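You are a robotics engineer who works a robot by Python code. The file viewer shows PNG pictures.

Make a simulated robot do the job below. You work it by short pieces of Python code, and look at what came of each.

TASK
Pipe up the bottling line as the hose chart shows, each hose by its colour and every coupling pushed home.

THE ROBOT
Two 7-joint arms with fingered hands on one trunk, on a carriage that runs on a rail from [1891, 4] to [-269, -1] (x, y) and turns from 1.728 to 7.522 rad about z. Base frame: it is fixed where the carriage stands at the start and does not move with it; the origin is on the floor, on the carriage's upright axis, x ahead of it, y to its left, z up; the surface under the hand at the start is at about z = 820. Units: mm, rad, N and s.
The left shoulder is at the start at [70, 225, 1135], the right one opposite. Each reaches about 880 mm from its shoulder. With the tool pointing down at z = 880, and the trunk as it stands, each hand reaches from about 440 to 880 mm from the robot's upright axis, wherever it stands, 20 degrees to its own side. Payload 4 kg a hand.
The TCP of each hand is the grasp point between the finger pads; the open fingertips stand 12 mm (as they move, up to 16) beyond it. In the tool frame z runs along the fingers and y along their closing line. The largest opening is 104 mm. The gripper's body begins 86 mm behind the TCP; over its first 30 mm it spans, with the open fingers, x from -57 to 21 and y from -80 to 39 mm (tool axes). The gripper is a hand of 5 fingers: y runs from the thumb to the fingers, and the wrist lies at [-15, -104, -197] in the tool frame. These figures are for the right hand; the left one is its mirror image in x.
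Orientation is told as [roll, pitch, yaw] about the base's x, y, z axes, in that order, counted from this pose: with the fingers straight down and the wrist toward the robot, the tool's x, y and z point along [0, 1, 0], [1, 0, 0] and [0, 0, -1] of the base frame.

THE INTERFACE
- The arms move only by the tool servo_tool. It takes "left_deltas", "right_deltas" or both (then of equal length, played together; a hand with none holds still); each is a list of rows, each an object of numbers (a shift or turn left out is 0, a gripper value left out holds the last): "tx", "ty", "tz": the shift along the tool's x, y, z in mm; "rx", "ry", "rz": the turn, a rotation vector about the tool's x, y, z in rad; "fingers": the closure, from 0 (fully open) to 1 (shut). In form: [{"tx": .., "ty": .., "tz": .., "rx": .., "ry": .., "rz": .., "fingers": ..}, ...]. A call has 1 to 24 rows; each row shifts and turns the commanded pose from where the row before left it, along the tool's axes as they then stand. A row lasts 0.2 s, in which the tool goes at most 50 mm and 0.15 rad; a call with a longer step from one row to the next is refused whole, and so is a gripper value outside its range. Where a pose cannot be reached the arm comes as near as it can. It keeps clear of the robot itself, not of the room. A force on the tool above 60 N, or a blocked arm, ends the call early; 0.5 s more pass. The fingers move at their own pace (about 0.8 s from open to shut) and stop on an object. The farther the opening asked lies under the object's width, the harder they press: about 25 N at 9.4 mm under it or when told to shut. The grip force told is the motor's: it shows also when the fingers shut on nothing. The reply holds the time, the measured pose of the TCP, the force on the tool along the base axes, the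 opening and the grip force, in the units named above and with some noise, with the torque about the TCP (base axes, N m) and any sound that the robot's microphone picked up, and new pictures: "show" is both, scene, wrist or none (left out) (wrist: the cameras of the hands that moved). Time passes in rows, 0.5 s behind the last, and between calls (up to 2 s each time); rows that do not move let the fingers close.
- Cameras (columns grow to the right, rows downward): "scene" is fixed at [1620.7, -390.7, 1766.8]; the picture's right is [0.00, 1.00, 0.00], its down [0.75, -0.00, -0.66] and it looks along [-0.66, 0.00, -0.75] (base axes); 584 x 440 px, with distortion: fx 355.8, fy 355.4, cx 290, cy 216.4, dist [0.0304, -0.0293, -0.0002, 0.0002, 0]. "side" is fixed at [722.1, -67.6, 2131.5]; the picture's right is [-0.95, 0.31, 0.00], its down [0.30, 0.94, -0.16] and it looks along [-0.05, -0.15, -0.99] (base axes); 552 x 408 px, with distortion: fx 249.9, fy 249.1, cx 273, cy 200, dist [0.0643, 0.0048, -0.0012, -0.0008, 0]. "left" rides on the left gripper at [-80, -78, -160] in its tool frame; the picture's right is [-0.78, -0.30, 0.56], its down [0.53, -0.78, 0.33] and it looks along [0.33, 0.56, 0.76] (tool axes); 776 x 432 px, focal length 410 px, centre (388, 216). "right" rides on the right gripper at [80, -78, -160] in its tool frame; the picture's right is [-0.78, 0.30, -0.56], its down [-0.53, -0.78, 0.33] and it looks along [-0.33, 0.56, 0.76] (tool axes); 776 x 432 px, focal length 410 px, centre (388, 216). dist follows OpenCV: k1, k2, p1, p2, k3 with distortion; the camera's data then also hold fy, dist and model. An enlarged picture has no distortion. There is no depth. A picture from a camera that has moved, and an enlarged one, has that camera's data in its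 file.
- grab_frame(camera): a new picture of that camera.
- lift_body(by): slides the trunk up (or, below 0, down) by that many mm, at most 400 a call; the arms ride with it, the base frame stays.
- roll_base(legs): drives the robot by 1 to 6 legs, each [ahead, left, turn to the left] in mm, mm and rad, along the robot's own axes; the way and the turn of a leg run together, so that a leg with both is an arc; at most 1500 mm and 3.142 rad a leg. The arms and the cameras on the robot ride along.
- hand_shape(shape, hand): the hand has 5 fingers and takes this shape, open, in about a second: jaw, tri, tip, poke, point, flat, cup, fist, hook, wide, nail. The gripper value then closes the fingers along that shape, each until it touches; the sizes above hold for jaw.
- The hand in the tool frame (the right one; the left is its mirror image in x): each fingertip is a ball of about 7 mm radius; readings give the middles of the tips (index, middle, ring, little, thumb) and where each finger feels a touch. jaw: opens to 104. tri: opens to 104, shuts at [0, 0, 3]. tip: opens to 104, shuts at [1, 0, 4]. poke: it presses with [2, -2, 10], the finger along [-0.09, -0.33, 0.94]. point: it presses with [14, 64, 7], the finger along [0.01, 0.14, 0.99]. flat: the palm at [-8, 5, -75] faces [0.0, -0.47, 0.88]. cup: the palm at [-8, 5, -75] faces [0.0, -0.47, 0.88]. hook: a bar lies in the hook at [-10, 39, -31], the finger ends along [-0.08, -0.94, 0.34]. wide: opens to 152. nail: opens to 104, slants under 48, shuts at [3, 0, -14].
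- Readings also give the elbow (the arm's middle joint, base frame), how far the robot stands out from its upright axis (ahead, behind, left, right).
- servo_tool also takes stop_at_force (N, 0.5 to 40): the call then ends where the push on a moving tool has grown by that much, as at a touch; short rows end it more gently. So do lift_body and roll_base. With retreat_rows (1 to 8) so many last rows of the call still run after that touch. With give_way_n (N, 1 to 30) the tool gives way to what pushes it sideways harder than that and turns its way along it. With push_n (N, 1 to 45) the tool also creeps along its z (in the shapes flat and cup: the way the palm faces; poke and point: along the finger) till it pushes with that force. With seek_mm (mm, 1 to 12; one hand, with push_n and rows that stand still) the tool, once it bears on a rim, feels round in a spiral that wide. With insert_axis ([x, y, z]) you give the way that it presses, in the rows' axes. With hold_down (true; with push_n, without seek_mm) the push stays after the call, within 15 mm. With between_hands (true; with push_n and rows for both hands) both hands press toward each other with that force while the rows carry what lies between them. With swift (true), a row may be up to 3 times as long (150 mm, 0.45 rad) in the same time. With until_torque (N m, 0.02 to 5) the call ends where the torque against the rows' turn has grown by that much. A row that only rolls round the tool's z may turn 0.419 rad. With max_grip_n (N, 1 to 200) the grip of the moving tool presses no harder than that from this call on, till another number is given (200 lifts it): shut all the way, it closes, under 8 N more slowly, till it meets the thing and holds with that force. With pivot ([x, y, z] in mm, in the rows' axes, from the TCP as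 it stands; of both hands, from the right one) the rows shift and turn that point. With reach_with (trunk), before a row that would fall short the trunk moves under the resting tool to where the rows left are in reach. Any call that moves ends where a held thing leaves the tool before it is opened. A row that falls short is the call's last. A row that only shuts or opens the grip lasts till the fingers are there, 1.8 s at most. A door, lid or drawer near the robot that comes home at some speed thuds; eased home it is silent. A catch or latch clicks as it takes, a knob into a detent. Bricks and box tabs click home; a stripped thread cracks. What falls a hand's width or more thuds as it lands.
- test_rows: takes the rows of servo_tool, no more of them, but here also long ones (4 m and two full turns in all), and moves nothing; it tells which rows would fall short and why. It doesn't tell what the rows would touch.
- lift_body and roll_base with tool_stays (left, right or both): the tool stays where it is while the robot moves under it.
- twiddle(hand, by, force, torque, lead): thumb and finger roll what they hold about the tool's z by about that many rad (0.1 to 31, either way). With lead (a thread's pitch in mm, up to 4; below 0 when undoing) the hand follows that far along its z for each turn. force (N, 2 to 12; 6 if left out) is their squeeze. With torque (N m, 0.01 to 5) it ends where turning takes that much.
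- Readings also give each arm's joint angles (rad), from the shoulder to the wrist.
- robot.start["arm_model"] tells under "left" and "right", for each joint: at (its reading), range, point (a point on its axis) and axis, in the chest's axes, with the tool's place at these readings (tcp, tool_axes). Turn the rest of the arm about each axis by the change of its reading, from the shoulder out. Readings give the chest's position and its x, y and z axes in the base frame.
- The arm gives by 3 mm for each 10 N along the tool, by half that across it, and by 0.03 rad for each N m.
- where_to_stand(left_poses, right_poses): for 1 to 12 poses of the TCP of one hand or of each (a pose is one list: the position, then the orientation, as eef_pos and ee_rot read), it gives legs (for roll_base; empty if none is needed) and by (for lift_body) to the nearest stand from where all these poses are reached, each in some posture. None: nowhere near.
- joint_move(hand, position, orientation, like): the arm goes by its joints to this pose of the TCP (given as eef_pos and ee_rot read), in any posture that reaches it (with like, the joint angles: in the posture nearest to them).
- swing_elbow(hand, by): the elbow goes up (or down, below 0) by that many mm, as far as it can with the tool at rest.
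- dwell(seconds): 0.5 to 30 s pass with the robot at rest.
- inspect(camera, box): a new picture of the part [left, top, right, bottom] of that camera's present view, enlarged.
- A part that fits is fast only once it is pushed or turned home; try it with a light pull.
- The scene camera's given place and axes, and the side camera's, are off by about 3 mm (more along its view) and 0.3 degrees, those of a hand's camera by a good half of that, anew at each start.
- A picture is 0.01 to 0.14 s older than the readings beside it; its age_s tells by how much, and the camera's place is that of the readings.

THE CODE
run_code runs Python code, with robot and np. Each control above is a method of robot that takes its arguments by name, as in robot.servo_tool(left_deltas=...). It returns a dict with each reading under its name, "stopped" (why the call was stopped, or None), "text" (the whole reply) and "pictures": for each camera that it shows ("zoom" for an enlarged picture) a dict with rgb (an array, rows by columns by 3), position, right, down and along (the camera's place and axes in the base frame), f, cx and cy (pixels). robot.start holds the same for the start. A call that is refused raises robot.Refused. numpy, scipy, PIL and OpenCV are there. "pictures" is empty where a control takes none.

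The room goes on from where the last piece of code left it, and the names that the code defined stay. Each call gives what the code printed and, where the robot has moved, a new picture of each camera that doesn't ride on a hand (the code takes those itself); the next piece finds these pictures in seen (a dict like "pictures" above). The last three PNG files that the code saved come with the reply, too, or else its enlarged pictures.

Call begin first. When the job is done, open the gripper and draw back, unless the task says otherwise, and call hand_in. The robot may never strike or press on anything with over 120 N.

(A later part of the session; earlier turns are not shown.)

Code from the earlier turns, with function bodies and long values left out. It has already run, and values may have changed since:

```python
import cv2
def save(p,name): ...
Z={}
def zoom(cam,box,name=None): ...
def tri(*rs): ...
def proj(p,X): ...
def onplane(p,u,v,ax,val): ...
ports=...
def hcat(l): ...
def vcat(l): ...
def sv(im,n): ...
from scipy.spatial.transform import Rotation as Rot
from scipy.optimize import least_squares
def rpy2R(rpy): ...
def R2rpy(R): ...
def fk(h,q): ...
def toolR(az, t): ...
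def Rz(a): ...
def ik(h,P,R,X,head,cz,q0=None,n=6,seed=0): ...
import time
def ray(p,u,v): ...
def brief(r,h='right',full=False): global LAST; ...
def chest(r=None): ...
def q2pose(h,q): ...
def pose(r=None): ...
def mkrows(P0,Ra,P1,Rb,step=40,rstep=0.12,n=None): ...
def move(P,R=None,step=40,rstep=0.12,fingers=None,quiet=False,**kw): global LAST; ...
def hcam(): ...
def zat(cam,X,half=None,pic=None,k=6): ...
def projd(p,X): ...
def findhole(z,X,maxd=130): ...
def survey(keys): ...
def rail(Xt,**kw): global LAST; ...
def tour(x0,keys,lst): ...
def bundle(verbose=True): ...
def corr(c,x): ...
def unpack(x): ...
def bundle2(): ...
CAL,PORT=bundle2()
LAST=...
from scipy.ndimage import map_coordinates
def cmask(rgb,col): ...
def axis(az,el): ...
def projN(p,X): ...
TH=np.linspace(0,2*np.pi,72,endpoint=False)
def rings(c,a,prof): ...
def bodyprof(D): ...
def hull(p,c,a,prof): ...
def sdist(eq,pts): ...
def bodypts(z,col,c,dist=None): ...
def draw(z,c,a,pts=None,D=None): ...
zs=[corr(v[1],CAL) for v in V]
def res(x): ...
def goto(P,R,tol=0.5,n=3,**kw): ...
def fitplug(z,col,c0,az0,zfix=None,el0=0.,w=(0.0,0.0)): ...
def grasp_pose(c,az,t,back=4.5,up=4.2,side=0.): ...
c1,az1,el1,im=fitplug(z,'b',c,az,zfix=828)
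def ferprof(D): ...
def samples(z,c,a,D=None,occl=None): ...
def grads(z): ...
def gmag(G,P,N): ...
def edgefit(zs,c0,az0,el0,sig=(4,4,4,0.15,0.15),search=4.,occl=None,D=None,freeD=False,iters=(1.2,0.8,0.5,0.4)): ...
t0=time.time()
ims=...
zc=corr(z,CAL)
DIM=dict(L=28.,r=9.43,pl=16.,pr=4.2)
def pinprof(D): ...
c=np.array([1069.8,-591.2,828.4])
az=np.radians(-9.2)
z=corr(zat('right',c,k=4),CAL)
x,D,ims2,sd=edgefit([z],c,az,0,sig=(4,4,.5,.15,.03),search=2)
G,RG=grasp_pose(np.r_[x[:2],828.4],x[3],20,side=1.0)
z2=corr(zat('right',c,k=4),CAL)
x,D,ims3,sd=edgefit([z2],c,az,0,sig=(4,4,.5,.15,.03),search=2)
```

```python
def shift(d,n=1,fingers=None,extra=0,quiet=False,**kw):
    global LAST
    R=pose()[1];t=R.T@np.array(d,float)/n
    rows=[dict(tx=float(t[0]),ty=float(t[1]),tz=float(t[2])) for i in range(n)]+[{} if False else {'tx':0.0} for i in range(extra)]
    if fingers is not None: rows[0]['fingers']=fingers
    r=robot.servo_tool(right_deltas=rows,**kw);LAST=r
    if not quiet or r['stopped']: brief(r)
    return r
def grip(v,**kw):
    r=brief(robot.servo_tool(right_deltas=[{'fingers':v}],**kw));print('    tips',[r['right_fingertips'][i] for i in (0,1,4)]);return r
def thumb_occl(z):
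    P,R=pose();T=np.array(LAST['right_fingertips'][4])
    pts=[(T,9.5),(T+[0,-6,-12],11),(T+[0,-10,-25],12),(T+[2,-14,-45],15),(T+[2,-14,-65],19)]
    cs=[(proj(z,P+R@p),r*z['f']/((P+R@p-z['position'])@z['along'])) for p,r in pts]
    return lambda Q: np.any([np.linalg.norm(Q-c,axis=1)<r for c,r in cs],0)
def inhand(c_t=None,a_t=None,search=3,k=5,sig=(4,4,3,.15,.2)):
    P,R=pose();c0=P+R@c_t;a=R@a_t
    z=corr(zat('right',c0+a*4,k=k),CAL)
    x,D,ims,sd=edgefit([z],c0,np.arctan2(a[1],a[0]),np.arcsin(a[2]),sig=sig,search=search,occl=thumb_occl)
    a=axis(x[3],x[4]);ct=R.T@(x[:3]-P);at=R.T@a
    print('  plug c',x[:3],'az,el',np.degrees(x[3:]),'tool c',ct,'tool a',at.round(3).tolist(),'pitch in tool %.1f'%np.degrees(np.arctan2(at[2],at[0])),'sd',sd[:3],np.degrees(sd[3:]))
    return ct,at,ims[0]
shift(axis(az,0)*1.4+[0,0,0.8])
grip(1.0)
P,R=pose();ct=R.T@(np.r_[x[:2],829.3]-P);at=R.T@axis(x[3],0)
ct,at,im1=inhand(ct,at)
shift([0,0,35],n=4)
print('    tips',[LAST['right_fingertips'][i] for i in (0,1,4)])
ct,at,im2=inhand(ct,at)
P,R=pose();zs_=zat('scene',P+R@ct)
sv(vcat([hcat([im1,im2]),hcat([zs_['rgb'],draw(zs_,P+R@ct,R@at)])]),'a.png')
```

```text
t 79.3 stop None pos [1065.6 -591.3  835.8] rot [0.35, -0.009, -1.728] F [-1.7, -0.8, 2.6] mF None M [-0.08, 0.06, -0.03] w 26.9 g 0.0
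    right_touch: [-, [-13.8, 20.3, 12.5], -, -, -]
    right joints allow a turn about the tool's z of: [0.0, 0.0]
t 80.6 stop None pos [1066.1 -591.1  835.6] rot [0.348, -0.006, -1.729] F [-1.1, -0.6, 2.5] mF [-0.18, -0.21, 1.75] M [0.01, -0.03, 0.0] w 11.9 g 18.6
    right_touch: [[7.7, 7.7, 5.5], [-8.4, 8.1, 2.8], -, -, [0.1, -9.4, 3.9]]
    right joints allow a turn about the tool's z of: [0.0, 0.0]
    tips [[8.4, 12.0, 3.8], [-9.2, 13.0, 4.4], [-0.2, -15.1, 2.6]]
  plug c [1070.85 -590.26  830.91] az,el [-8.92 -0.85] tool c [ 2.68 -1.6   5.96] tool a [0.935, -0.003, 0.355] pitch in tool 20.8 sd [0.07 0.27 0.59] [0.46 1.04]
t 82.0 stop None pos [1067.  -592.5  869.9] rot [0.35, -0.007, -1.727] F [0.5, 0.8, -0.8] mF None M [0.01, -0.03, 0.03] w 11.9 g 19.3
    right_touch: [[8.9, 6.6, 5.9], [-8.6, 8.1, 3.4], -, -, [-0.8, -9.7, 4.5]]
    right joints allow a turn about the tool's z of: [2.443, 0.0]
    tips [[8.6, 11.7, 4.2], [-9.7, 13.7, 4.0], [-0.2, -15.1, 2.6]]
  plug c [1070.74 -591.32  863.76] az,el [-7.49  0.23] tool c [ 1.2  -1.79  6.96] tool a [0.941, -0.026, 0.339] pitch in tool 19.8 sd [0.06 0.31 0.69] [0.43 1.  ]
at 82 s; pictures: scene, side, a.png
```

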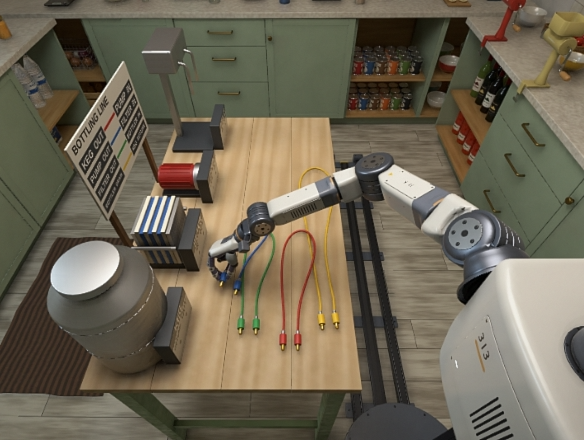

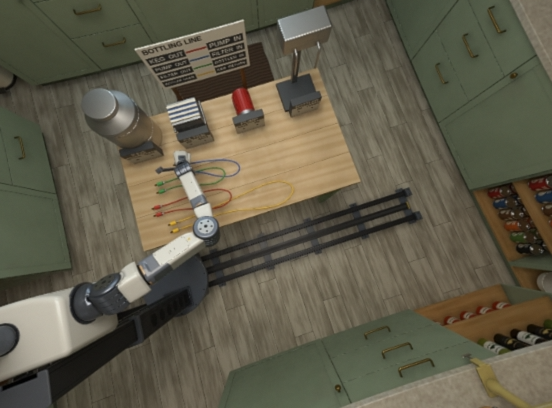

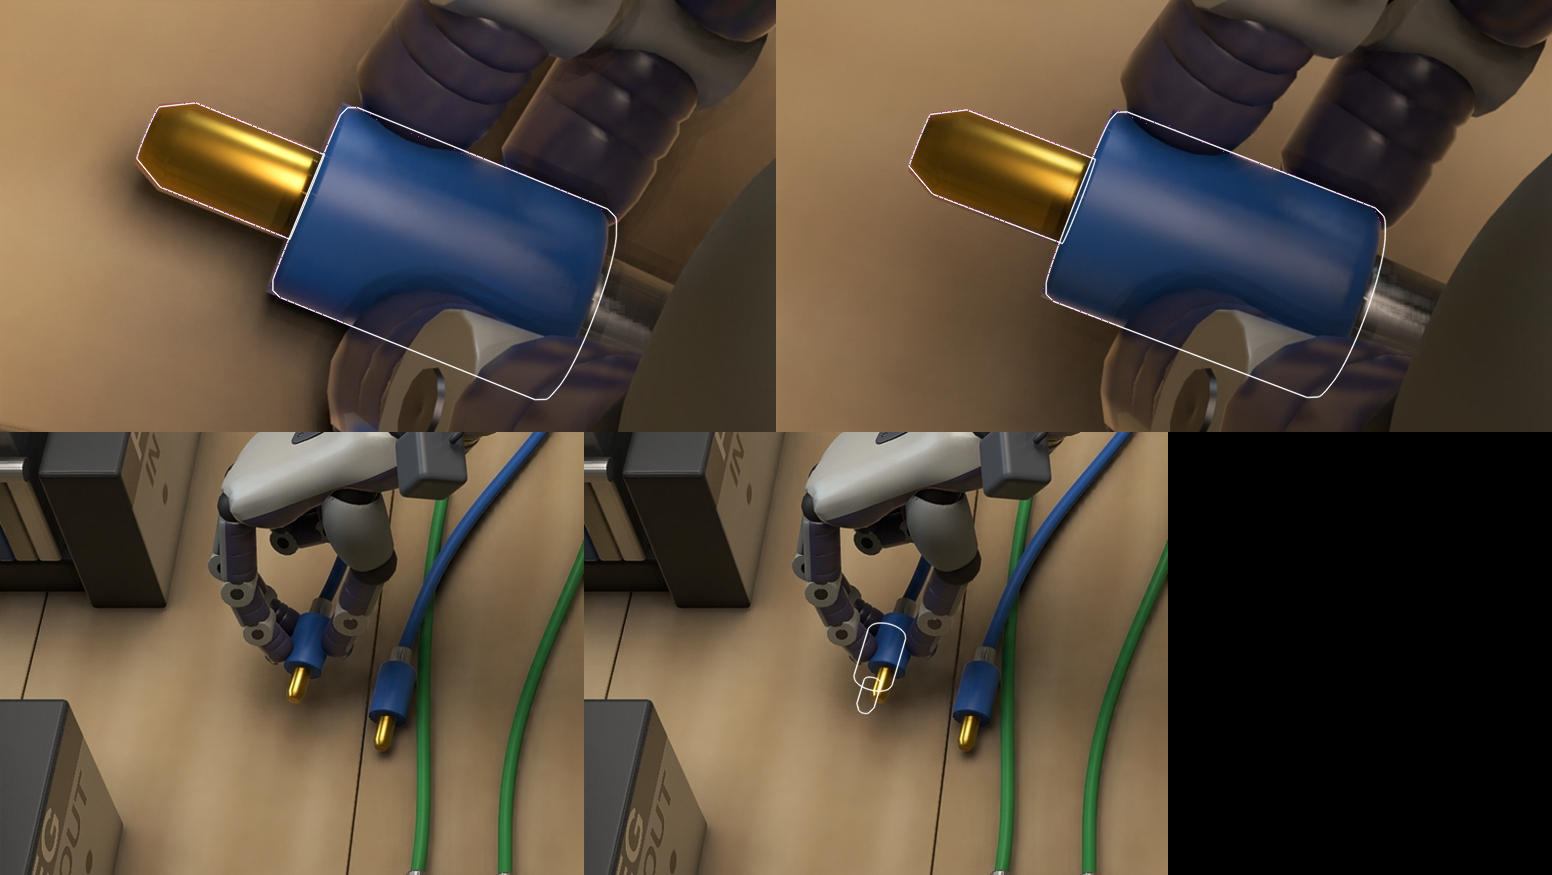

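```python
r=move([1010,-590,940],toolR(np.radians(-45),np.radians(20)),step=25,rstep=0.1)
r=move([910,-600,960],toolR(np.radians(-88),np.radians(20)),step=25,rstep=0.1)
s1=zoom('scene',[170,150,330,330])['rgb']
rail(1260)
ct,at,im2=inhand(ct,at)
s2=zoom('scene',[170,150,330,330])['rgb']
sv(vcat([hcat([s1,s2]),im2]),'a.png')
```

```text
t 83.9 stop None pos [1009.6 -589.8  941.7] rot [0.353, 0.003, -2.361] F [-0.7, -1.0, -0.8] mF None M [-0.03, 0.01, 0.04] w 11.9 g 19.3
    right_touch: [[7.5, 7.1, 6.1], [-9.7, 8.3, 3.0], -, -, [-1.1, -10.4, 3.9]]
    right joints allow a turn about the tool's z of: [2.443, -0.524]
    q [0.63, 1.229, -0.853, 1.644, 0.705, -0.897, 1.494] elbow [941.6, -156.8, 1179.3] err [ 0.4 -0.2 -1.7]
t 86.0 stop None pos [ 909.8 -601.   958.1] rot [0.345, 0.0, -3.106] F [0.7, 0.7, 0.2] mF None M [0.01, 0.01, 0.0] w 11.9 g 19.0
    right_touch: [[7.9, 7.2, 6.4], [-9.9, 9.0, 3.1], -, -, [-1.6, -10.0, 3.9]]
    right joints allow a turn about the tool's z of: [1.571, -1.222]
    q [0.761, 1.079, -0.813, 1.419, 0.513, -1.377, 1.951] elbow [961.6, -198.0, 1158.0] err [0.2 1.  1.9]
t 88.4 stop None pos [ 690.5 -601.3  959.1] rot [0.348, -0.002, -3.104] F [0.0, -0.1, -0.4] mF None M [-0.02, 0.03, -0.04] w 10.3 g 25.2
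    right_touch: [[8.2, 5.7, 5.2], [-9.8, 7.6, 3.3], -, -, [-1.0, -9.4, 3.6]]
    base [1253.9, 5.4, -1.561] [1258.5, 3.2, 1275.0]
  plug c [ 691.67 -603.21  948.32] az,el [-84.96   8.06] tool c [-1.84 -1.12 10.8 ] tool a [0.977, -0.05, 0.205] pitch in tool 11.9 sd [0.28 0.06 0.62] [0.59 1.34]
at 89 s; pictures: scene, side, a.png
```

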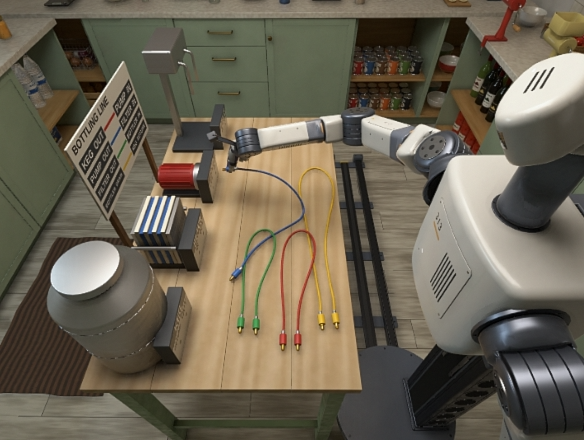

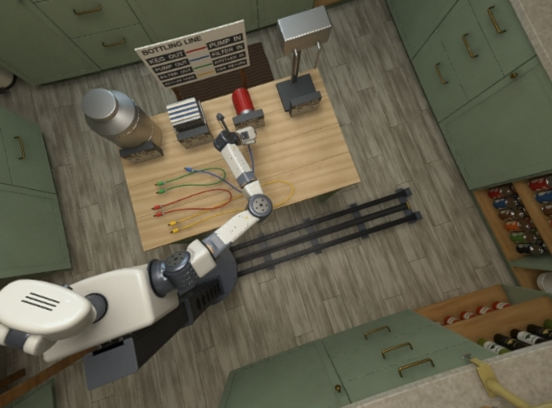

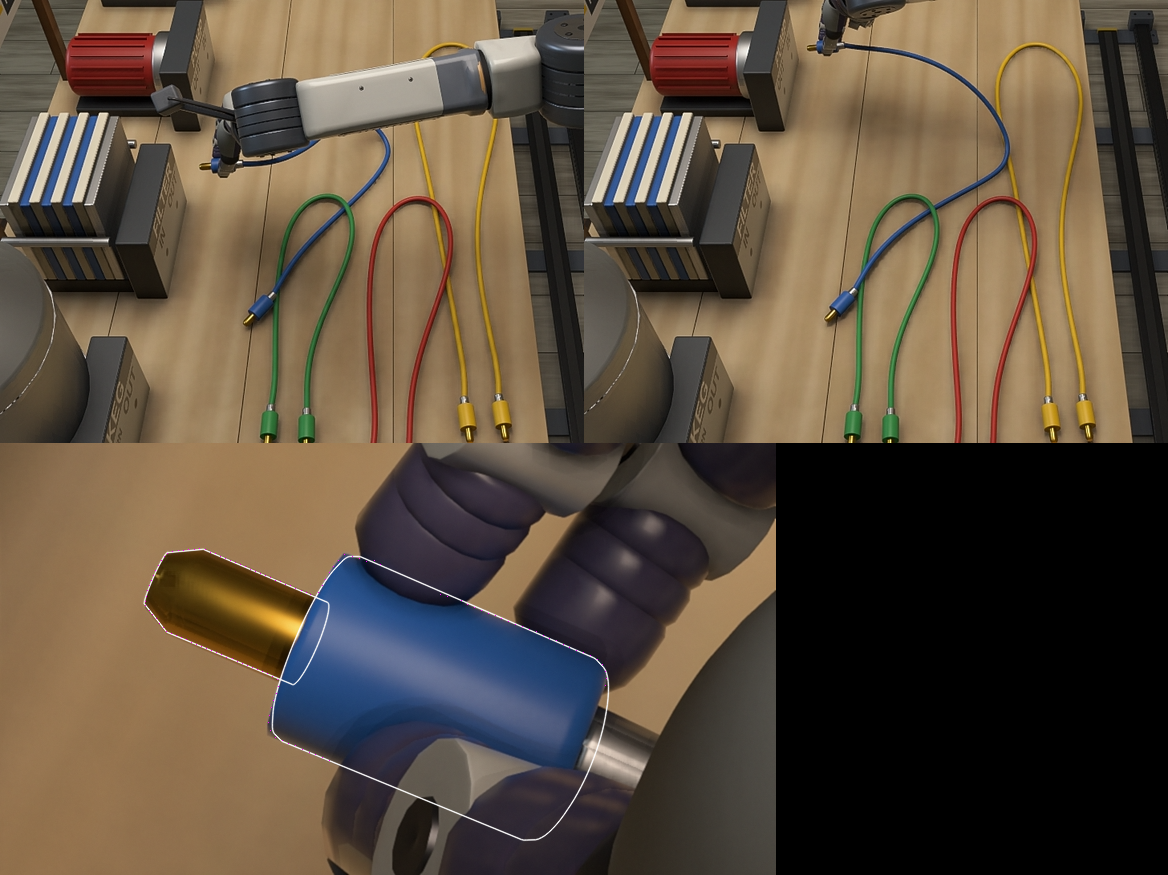

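```python
def bodyprof(D): 
    L,r=D['L'],D['r'];return [(-L/2,r-1.5),(-L/2+.45,r-.45),(-L/2+1.5,r),(L/2-.3,r),(L/2,r-.3)]
for c_,a_ in [([1071.55,-592.2,827],-0.16),([1078.4,-554.7,829],-0.12)]:
    x,D,ims,sd=edgefit(zs,c_,a_,0,freeD=True,search=0);print(x[:3],np.degrees(x[3:]),{k:round(float(v),2) for k,v in D.items()})
# scene camera calibration from the holes
def calfix(idx,pre):
    def res(x):
        out=[]
        for k,v in ports.items():
            c=corr(Z[pre+v[0]],x);X=PORT[k]
            out+=list((proj(c,X)-v[idx])*np.linalg.norm(X-c['position'])/c['f']/0.6)
        return np.r_[out,x[:3]/4,x[3:]/0.005]
    s=least_squares(res,np.zeros(6));print(s.x[:3],np.degrees(s.x[3:]),(s.fun[:-6]*.6).round(1));return s.x
CS=calfix(2,'c_');CD=calfix(1,'s_')
P,R=pose()
zh=corr(zat('right',P+R@(ct+at*4),k=6),CAL);zsn=corr(zat('scene',P+R@ct),CS)
ims=[]
for el in (-8,0,8):
    x,D,im,sd=edgefit([zh],P+R@np.array([1,-1.5,7]),np.radians(-87),np.radians(el),sig=(4,4,4,.15,.2),search=3,occl=thumb_occl)
    print(R.T@(x[:3]-P),np.degrees(x[3:]));
    big=cv2.resize(draw(zsn,x[:3],axis(*x[3:]))[150:290,200:380],None,fx=3,fy=3,interpolation=cv2.INTER_CUBIC)
    ims.append(hcat([im[0],big]))
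sv(vcat(ims),'a.png')
```

```text
[1071.48 -591.4   828.22] [-9.55 -0.72] {'L': 27.67, 'r': 9.41, 'pl': 16.14, 'pr': 4.16}
[1078.14 -554.58  828.87] [-6.51 -2.54] {'L': 27.75, 'r': 9.42, 'pl': 15.92, 'pr': 4.17}
[ 0.51 -9.11 -3.79] [-0.68 -0.35 -0.12] [-0.1  0.9 -0.1  0.7  0.4  1.1  0.2 -4.2 -0.2  1.1  0.1 -2.6 -0.6  3.3
  0.2 -0.8]
[-1.68  0.39  0.94] [-0.04 -0.04  0.2 ] [ 0.2 -0.1  0.1  0.3  0.  -0.1 -0.1 -0.1 -0.5  0.1  0.1 -0.4 -0.3  0.2
  0.4  0.2]
[-1.03 -2.13  8.88] [-91.66  -6.98]
[-1.74 -1.34 10.33] [-85.61   6.65]
[-1.73 -1.35 10.3 ] [-85.58   6.75]
at 89 s; pictures: a.png
```

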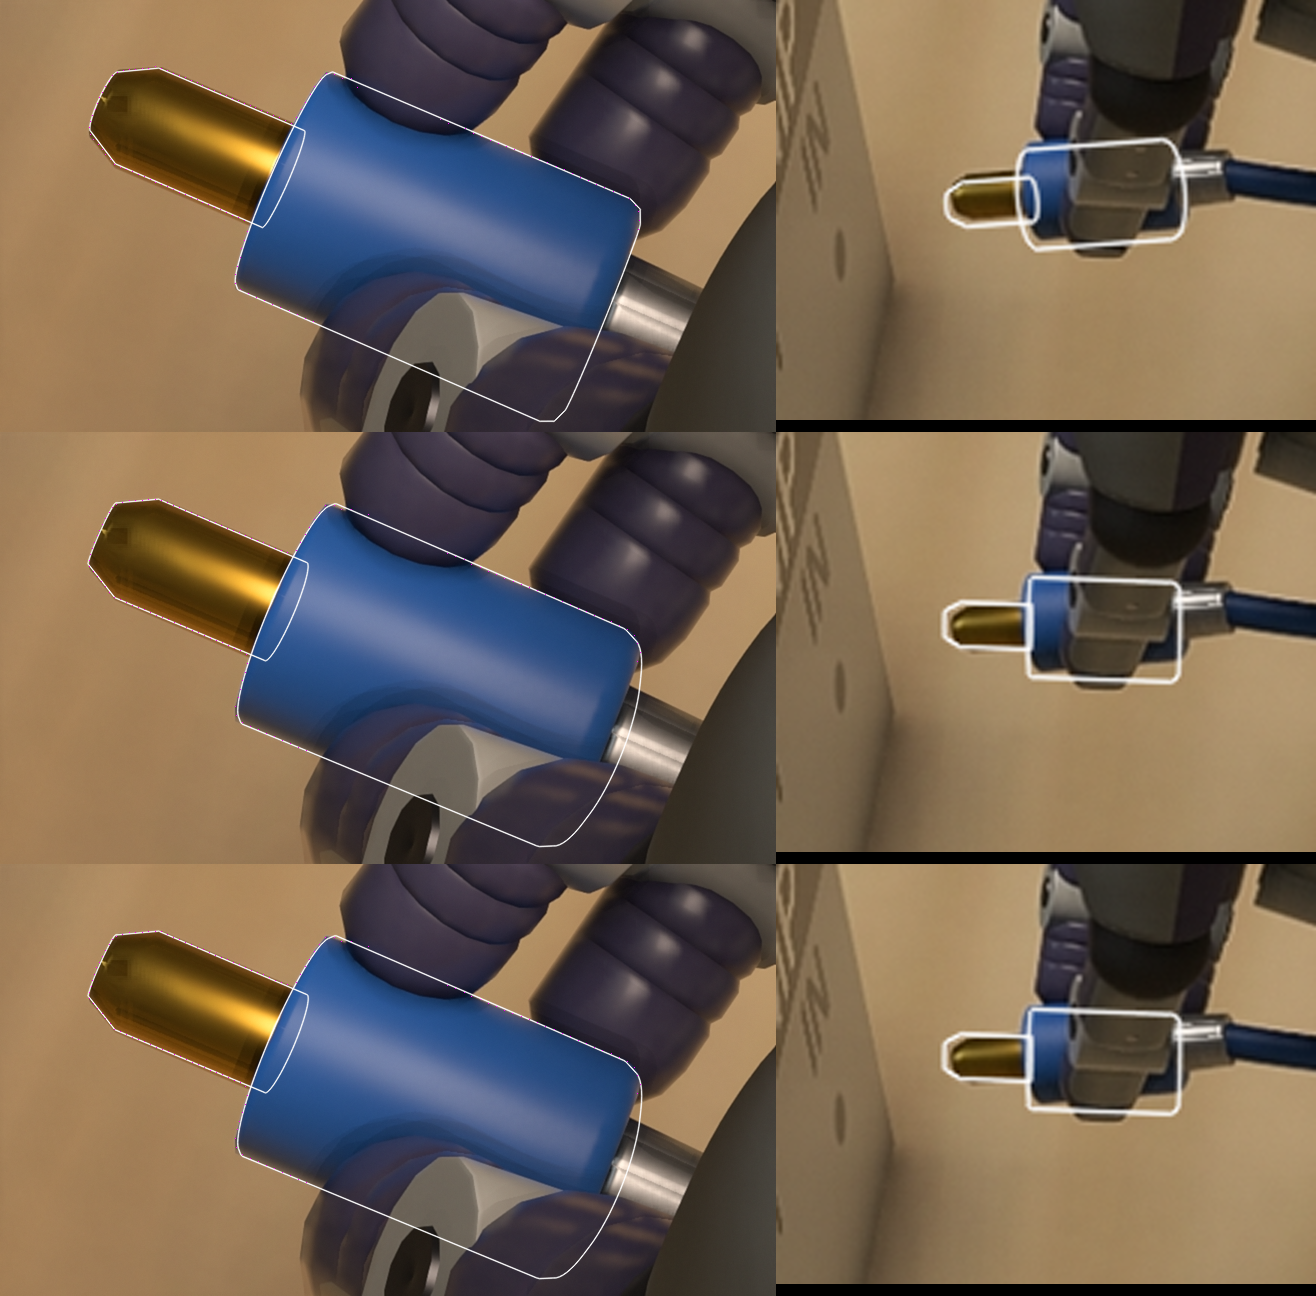

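```python
DIM=dict(L=27.8,r=9.43,pl=16.05,pr=4.2)
def findhole2(z,X,R=22):
    g=cv2.GaussianBlur(z['rgb'].astype(np.float32).mean(2),(0,0),0.7)
    uv=proj(z,X);ring=projN(z,X+5*np.c_[np.cos(TH),0*TH,np.sin(TH)])-uv
    best=None;o=np.arange(-R,R+.1,0.5);O=np.stack(np.meshgrid(o,o),-1).reshape(-1,1,2)+uv
    f=lambda s:np.log(map_coordinates(g,[(O+ring[None,::3]*s)[...,1],(O+ring[None,::3]*s)[...,0]],order=1)+5).mean(1)
    sc=f(1.35)+f(1.8)-f(0.7)-f(0.3);i=sc.argmax();return O[i,0],sc[i]
for k,v in list(ports.items()):
    uv,s_=findhole2(corr(Z['c_'+v[0]],CS),PORT[k]);print(k,v[2],uv,round(s_,2));ports[k]=(v[0],v[1],tuple(uv))
CS=calfix(2,'c_')
def inhand(c_t,a_t,search=3,k=6,sig=(4,4,3,.15,.15)):
    P,R=pose();c0=P+R@c_t;a=R@a_t
    z=corr(zat('right',c0+a*5,k=k),CAL)
    x,D,ims,sd=edgefit([z],c0,np.arctan2(a[1],a[0]),np.arcsin(a[2]),sig=sig,search=search,occl=thumb_occl)
    a=axis(x[3],x[4]);ct=R.T@(x[:3]-P);at=R.T@a
    print('  plug c',x[:3],'az,el',np.degrees(x[3:]),'tool c',ct,'pitch/yaw in tool %.1f %.1f'%(np.degrees(np.arctan2(at[2],at[0])),np.degrees(np.arcsin(at[1]))),'tip',x[:3]+a*30)
    return ct,at,ims[0],z
def ins_pose(port,gap,ct,at,off=(0,0,0)):
    t=np.arctan2(at[2],at[0]);az=-np.pi/2+np.arcsin(at[1])
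    R=toolR(az,t);tip=PORT[port]+[0,gap,0]+np.array(off)
    return tip-R@(ct+at*30),R
ct=np.array([-1.0,-2.1,8.9]);at=pose()[1].T@axis(np.radians(-91.66),np.radians(-7))
Pp,Rp=ins_pose('pump_out',12,ct,at);print(Pp,Rp@at)
goto(Pp,Rp,n=1,step=20,stop_at_force=8)
def look(port,ct,at,**kw):
    ct,at,im,z=inhand(ct,at,**kw)
    P,R=pose();c=P+R@ct;a=R@at
    zh=corr(zat('right',(c+a*30+PORT[port])/2,k=4),CAL);zsn=corr(zat('scene',c+a*20),CS);out=[]
    for zz in (zh,zsn):
        i=draw(zz,c,a);ring=projN(zz,PORT[port]+5*np.c_[np.cos(TH),0*TH,np.sin(TH)])
        cv2.polylines(i,[(ring*16).astype(np.int32)],True,(0,255,0),1,cv2.LINE_AA,4);out.append(i)
    u,v=proj(zsn,c+a*20).astype(int);cr=lambda i:cv2.resize(np.pad(i,((80,80),(110,110),(0,0)))[v+8:v+152,u:u+220],None,fx=3,fy=3,interpolation=cv2.INTER_CUBIC)
    sv(vcat([hcat([im,cr(zsn['rgb'])]),hcat([out[0],cr(out[1])])]),'a.png')
    return ct,at,zh,zsn
ct,at,zh,zsn=look('pump_out',ct,at)
```

```text
keg_ret (295, 303) [294.28 303.63] 0.96
keg_out (323, 168) [322.29 167.72] 0.91
fil_in (336, 282) [336.18 281.68] 0.78
fil_out (356, 195) [355.82 187.26] 0.64
pump_out (306, 279) [286.75 288.01] 0.6
pump_in (320, 214) [319.68 209.76] 0.46
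bot_in (310, 242) [308.37 246.22] 0.5
bot_drain (320, 194) [319.24 194.19] 0.41
[-0.07 -4.57 -4.39] [-0.49 -0.23 -0.  ] [-0.9  0.  -1.   0.4 -1.4  1.  -1.5  0.9 12.1 -5.3 -2.2  1.4 -2.3  0.9
 -2.5  0.6]
[ 689.43 -632.72  872.31] [ 0. -1.  0.]
t 91.9 stop stopped in row 4 (right hand): the held thing left the tool; the commanded pose is now the measured one pos [ 688.2 -621.2  907.4] rot [0.417, -0.004, -3.086] F [-0.3, 0.4, 1.2] mF None M [0.02, -0.04, -0.03] w 0.1 g 15.8
    right joints allow a turn about the tool's z of: [1.396, -2.618]
    stopped in row 4 (right hand): the held thing left the tool; the commanded pose is now the measured one
    q [0.696, 1.004, -0.819, 1.302, 0.419, -1.204, 2.016] elbow [753.8, -202.5, 1134.7] err [  1.23 -11.52 -35.09]
t 91.9 stop stopped in row 4 (right hand): the held thing left the tool; the commanded pose is now the measured one pos [ 688.2 -621.2  907.4] rot [0.417, -0.004, -3.086] F [-0.3, 0.4, 1.2] mF None M [0.02, -0.04, -0.03] w 0.1 g 15.8
    right joints allow a turn about the tool's z of: [1.396, -2.618]
    stopped in row 4 (right hand): the held thing left the tool; the commanded pose is now the measured one
    err [  1.23 -11.52 -35.09] q [0.696, 1.004, -0.819, 1.302, 0.419, -1.204, 2.016] elbow [753.8, -202.5, 1134.7]
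  plug c [ 688.98 -622.94  899.2 ] az,el [-96.4    1.13] tool c [-1.69 -0.72  8.21] pitch/yaw in tool 22.8 9.6 tip [ 685.64 -652.74  899.79]
at 92 s; pictures: scene, side, a.png
```

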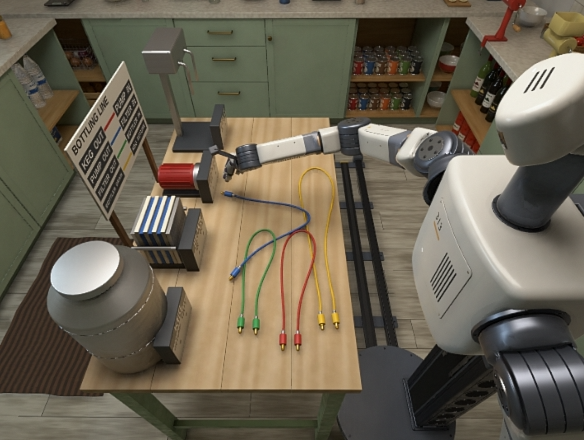

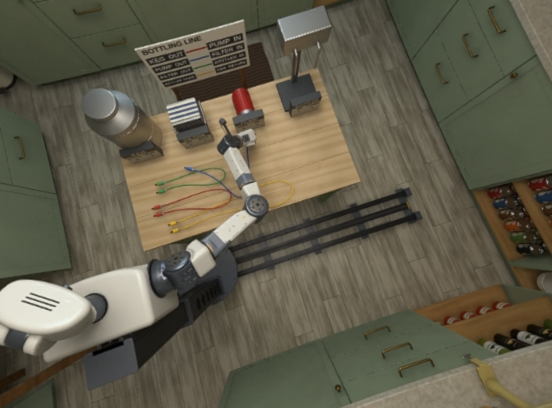

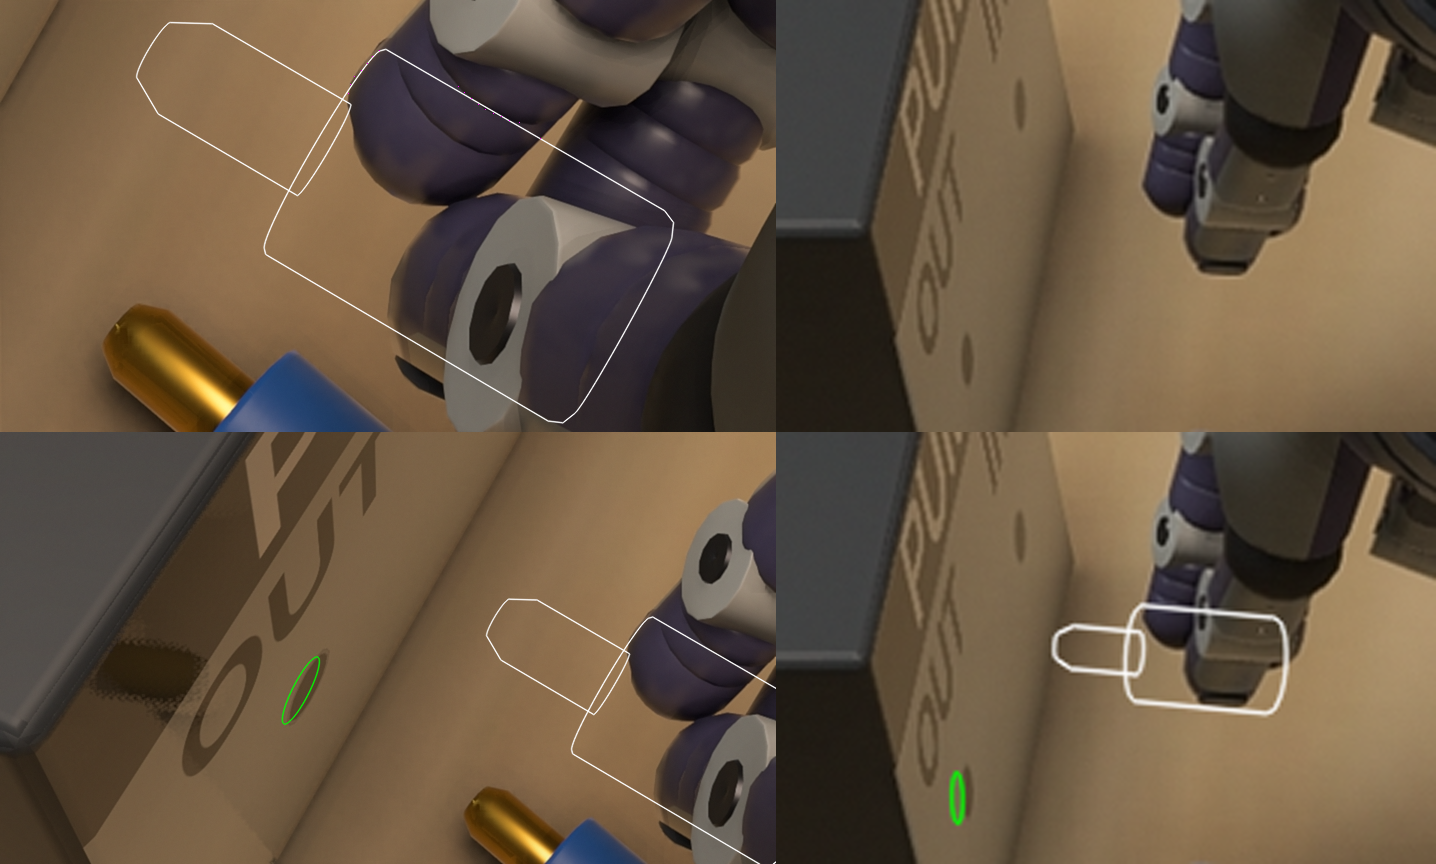

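```python
ports['pump_out']=('pump',ports['pump_out'][1],(306,279))
uv,s_=findhole2(Z['c_pump'],onplane(Z['c_pump'],306,279,1,-675),R=6);print(uv,s_);ports['pump_out']=('pump',ports['pump_out'][1],tuple(uv))
CS=calfix(2,'c_')
move([690,-590,905],toolR(np.radians(-95),np.radians(24)),fingers=0.7)
zq=corr(zoom('scene',[200,160,330,300]),CS)
p=corr(hcam(),CAL)
sv(hcat([zq['rgb'],p['rgb']]),'a.png')
```

```text
[304.95 279.  ] 0.57202625
[-2.67  1.48  0.87] [-0.26 -0.24 -0.01] [-0.1 -0.  -0.  -0.   0.   0.   0.  -0.3  0.1  0.3 -0.2  0.2  0.  -0.
 -0.  -0.1]
t 93.0 stop None pos [ 690.8 -589.4  903. ] rot [0.42, -0.003, 3.054] F [-0.3, 1.3, -0.5] mF None M [0.04, 0.01, 0.0] w 30.9 g 0.0
    right joints allow a turn about the tool's z of: [1.745, -3.316]
    q [0.637, 1.028, -0.796, 1.4, 0.393, -1.344, 2.18] elbow [751.3, -194.2, 1131.7] err [-0.8 -0.6  2. ]
at 93 s; pictures: scene, side, a.png
```

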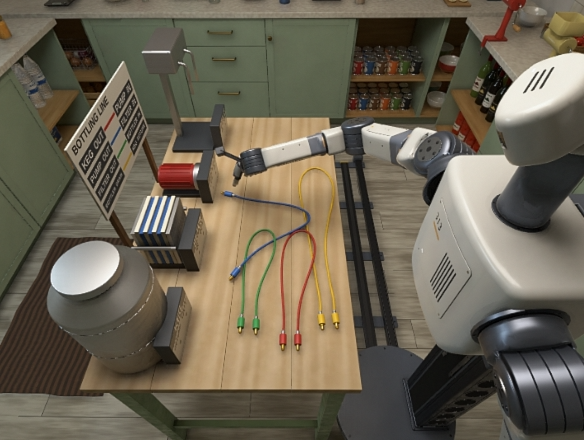

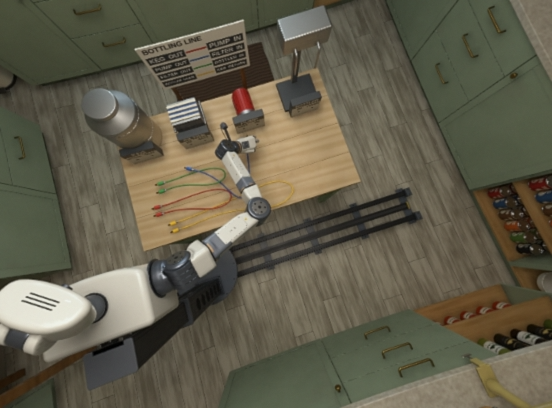

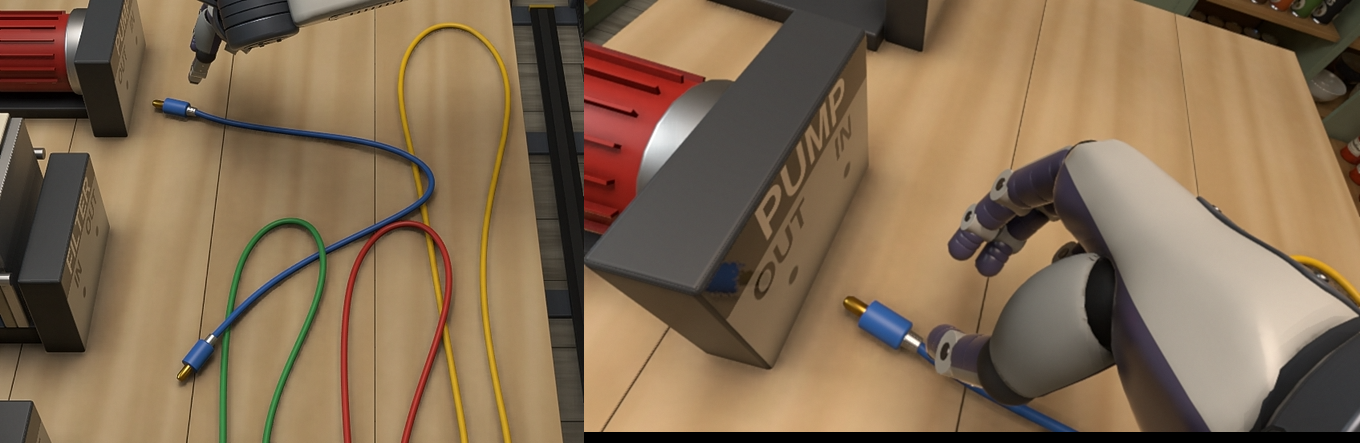

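```python
ZAX=829.4
def toolR3(az,t,roll):
    return Rot.from_rotvec(axis(az,0)*np.radians(roll)).as_matrix()@toolR(az,np.radians(t))
def from_scene(z,tip,rear):
    a=onplane(z,*tip,2,ZAX);b=onplane(z,*rear,2,ZAX);d=a-b;az=np.arctan2(d[1],d[0]);print('len',np.linalg.norm(d))
    return (a+b)/2-axis(az,0)*3.2,az
def tablefit(c,az,search=4,k=4):
    z=corr(zat('right',c+axis(az,0)*3,k=k),CAL)
    x,D,ims,sd=edgefit([z],np.r_[c[:2],ZAX-0.6],az,0,sig=(4,4,.7,.15,.02),search=search,occl=thumb_occl)
    P,R=pose();f=axis(x[3],0);s=np.cross(f,[0,0,1.])
    print('  table plug',x[:3],np.degrees(x[3:]),'rel TCP fwd %.1f right %.1f up %.1f'%((x[:3]-P)@f,(x[:3]-P)@s,x[2]-P[2]))
    return x[:3],x[3],ims[0]
def gpose(c,az,t,roll,back=5.0,side=0.,up=0.):
    R=toolR3(az,t,roll);f=axis(az,0);s=np.cross(f,[0,0,1.])
    tips=np.array([[-9.3,14,4.2],[-0.3,-15.5,2.6]])@R.T
    P=np.array([c[0],c[1],820+8.5-tips[:,2].min()+up])-f*back+s*(side-tips.mean(0)@s)
    return P,R
c,az=from_scene(zq,(153,102),(195,112));print(c,np.degrees(az))
T_,RO=14,-7
G,RG=gpose(c,az,T_,RO);print(G)
move(G+[0,0,30],RG,fingers=0.71)
c,az,im=tablefit(c,az)
G,RG=gpose(c,az,T_,RO)
move(G+[0,0,8],RG,step=10,stop_at_force=4)
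c,az,im2=tablefit(c,az,search=2)
sv(hcat([im,im2]),'a.png')
```

```text
len 53.65863563238928
[ 694.35 -625.22  829.4 ] -107.8836422363813
[ 695.69 -620.4   833.07]
t 94.0 stop None pos [ 696.2 -620.   864.9] rot [0.24, -0.116, 2.835] F [0.2, -0.3, 0.0] mF None M [-0.02, 0.02, 0.02] w 30.2 g 0.0
    right joints allow a turn about the tool's z of: [0.524, -1.745]
    q [0.867, 0.689, -0.883, 0.887, 0.257, -1.515, 2.115] elbow [829.9, -285.2, 1108.3] err [-0.51 -0.4  -1.83]
  table plug [ 695.12 -626.03  828.75] [-106.05    0.59] rel TCP fwd 6.1 right -0.6 up -36.1
t 95.5 stop None pos [ 696.4 -620.6  838.8] rot [0.245, -0.124, 2.857] F [-0.1, -0.5, 0.2] mF None M [-0.02, -0.02, 0.04] w 30.2 g 0.0
    right joints allow a turn about the tool's z of: [0.349, -1.745]
    q [0.85, 0.656, -0.892, 0.822, 0.232, -1.442, 2.124] elbow [838.5, -287.7, 1100.5] err [-0.09 -0.57  2.27]
  table plug [ 694.45 -625.03  829.24] [-105.76    0.64] rel TCP fwd 4.8 right 0.7 up -9.6
at 96 s; pictures: scene, side, a.png
```

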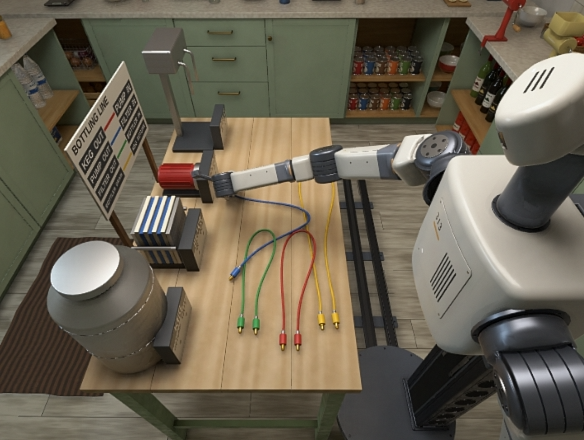

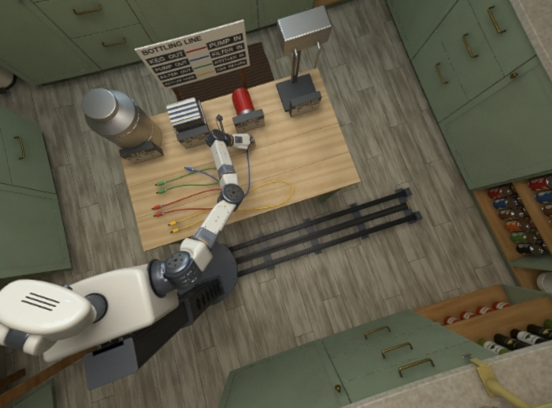

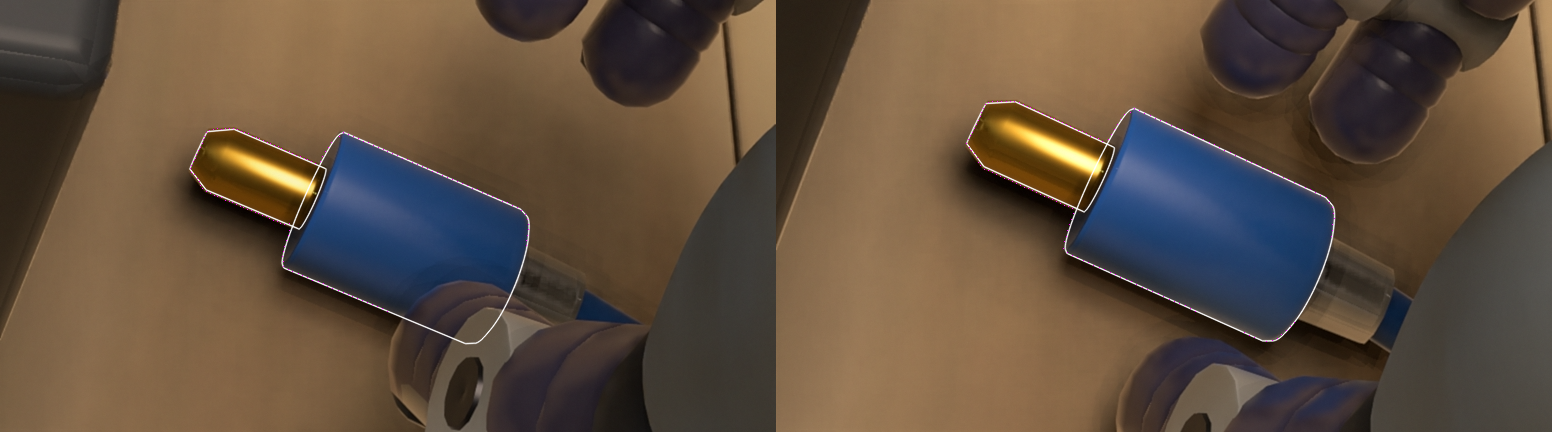

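```python
def tipinfo():
    P,R=pose();T=np.array(LAST['right_fingertips'])[[0,1,4]];print('    tips z (idx,mid,thumb)',(P+T@R.T)[:,2],'touch',LAST.get('right_touch'))
grip(0.78)
shift([0,0,-7],n=5,stop_at_force=2.5);tipinfo()
grip(1.0,max_grip_n=10);tipinfo()
P,R=pose();ct=R.T@(np.r_[c[:2],ZAX]-P);at=R.T@axis(az,0);print(ct)
ct,at,im1,_=inhand(ct,at)
shift([0,0,8],n=2)
ct,at,im2,_=inhand(ct,at,search=1)
r=brief(robot.dwell(seconds=8))
ct,at,im3,_=inhand(ct,at,search=1)
sv(vcat([hcat([im1,im2]),im3]),'a.png')
```

```text
t 96.7 stop None pos [ 696.3 -620.5  839. ] rot [0.245, -0.124, 2.857] F [0.2, 0.4, 0.1] mF [0.09, -0.13, 0.18] M [-0.02, 0.02, 0.0] w 22.5 g 0.1
    right joints allow a turn about the tool's z of: [0.349, -1.745]
    tips [[7.8, 18.0, 3.8], [-9.0, 18.2, 2.9], [-0.4, -17.0, 2.1]]
t 98.5 stop None pos [ 696.7 -621.3  834.7] rot [0.245, -0.123, 2.857] F [0.3, 1.5, 1.7] mF None M [0.01, -0.08, 0.0] w 23.4 g 0.1
    right_touch: [-, -, -, -, [-6.2, -20.2, 10.8]]
    right joints allow a turn about the tool's z of: [0.349, -1.745]
    tips z (idx,mid,thumb) [834.78 831.07 829.36] touch [None, None, None, None, [-6.2, -20.2, 10.8]]
t 99.4 stop None pos [ 696.2 -621.3  834. ] rot [0.245, -0.124, 2.857] F [-1.0, 0.6, -0.1] mF [0.17, -0.04, 1.03] M [-0.02, 0.02, 0.01] w 16.0 g 9.9
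    right_touch: [[8.7, 8.1, 4.4], [-6.1, 9.9, 3.4], -, -, [-0.6, -9.2, 3.0]]
    right joints allow a turn about the tool's z of: [0.349, -1.745]
    tips [[9.3, 14.4, 3.6], [-8.3, 15.2, 3.2], [-1.1, -13.1, 2.2]]
    tips z (idx,mid,thumb) [834.55 830.8  830.  ] touch [[8.7, 8.1, 4.4], [-6.1, 9.9, 3.4], None, None, [-0.6, -9.2, 3.0]]
[2.83 0.06 5.49]
  plug c [ 695.58 -626.79  830.66] az,el [-102.53    0.12] tool c [ 4.5  -1.35  4.42] pitch/yaw in tool 13.5 -3.7 tip [ 689.07 -656.07  830.72]
t 100.4 stop None pos [ 694.8 -621.5  841.9] rot [0.245, -0.123, 2.856] F [0.3, -0.6, -1.5] mF None M [0.01, -0.04, 0.01] w 15.6 g 7.0
    right_touch: [[8.3, 8.2, 5.1], [-5.0, 9.1, 3.1], -, -, [0.9, -9.5, 2.7]]
    right joints allow a turn about the tool's z of: [0.349, -1.745]
  plug c [ 696.1  -626.95  838.03] az,el [-104.53   -1.18] tool c [ 3.87 -3.24  4.57] pitch/yaw in tool 15.0 -2.0 tip [ 688.57 -655.98  837.41]
t 108.4 stop None pos [ 694.9 -621.5  841.7] rot [0.245, -0.124, 2.857] F [0.8, -0.7, 0.2] mF [-0.04, -0.02, -0.23] M [-0.03, -0.01, -0.04] w 15.1 g 7.3
    right_touch: [[9.2, 7.8, 5.4], [-6.2, 9.1, 3.6], -, -, [0.0, -9.2, 3.3]]
  plug c [ 695.47 -627.61  837.24] az,el [-102.83    0.32] tool c [ 4.53 -2.8   5.4 ] pitch/yaw in tool 13.3 -3.4 tip [ 688.81 -656.86  837.41]
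at 108 s; pictures: scene, side, a.png
```

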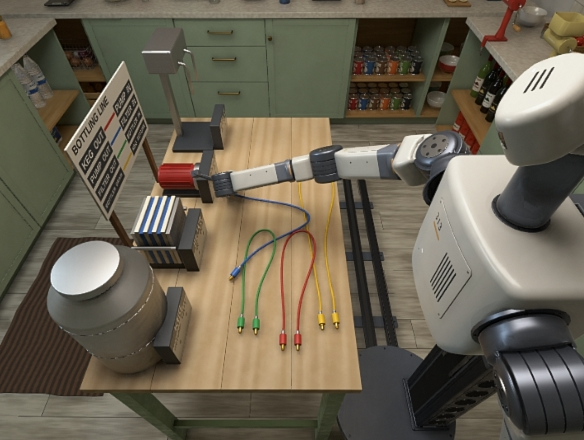

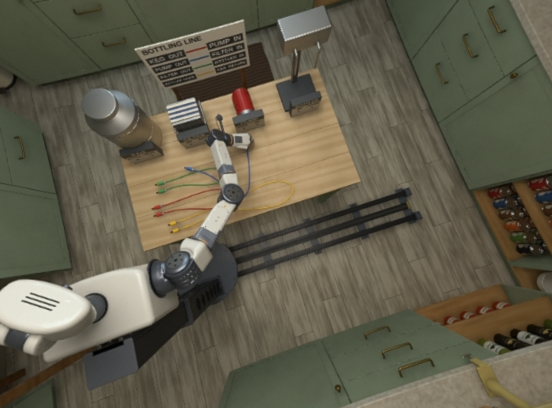

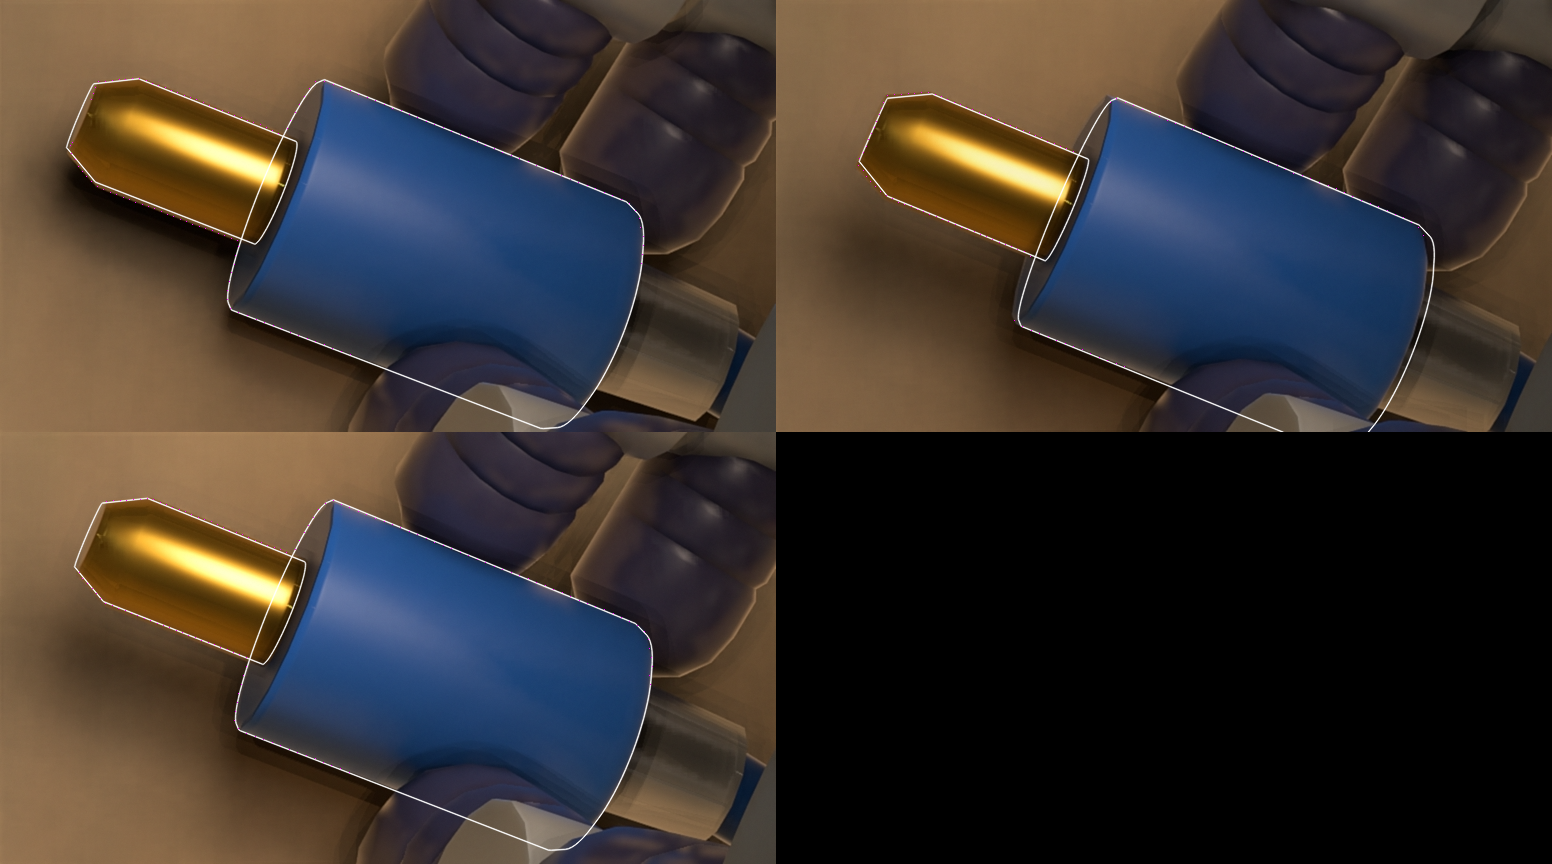

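```python
Pp,Rp=ins_pose('pump_out',9,ct,at);print(Pp,Rp@at)
move(Pp,Rp,step=12,rstep=0.06)
ct,at,zh,zsn=look('pump_out',ct,at,search=1.5)
```

```text
[ 689.27 -632.92  868.14] [ 0. -1. -0.]
t 109.8 stop None pos [ 690.2 -633.6  869.3] rot [0.23, -0.001, 3.086] F [0.6, 0.2, -0.3] mF None M [-0.03, -0.01, -0.01] w 13.7 g 6.9
    right_touch: [[7.3, 8.5, 5.8], [-6.5, 7.3, 4.3], -, -, [0.9, -9.3, 3.4]]
    right joints allow a turn about the tool's z of: [0.524, -1.396]
    q [0.838, 0.789, -0.853, 0.963, 0.393, -1.319, 1.892] elbow [806.4, -265.7, 1119.6] err [-0.93  0.68 -1.16]
  plug c [ 692.51 -640.15  861.5 ] az,el [-86.59   2.28] tool c [ 4.46 -2.68  9.05] pitch/yaw in tool 10.9 -6.6 tip [ 694.29 -670.07  862.7 ]
at 110 s; pictures: scene, side, a.png
```

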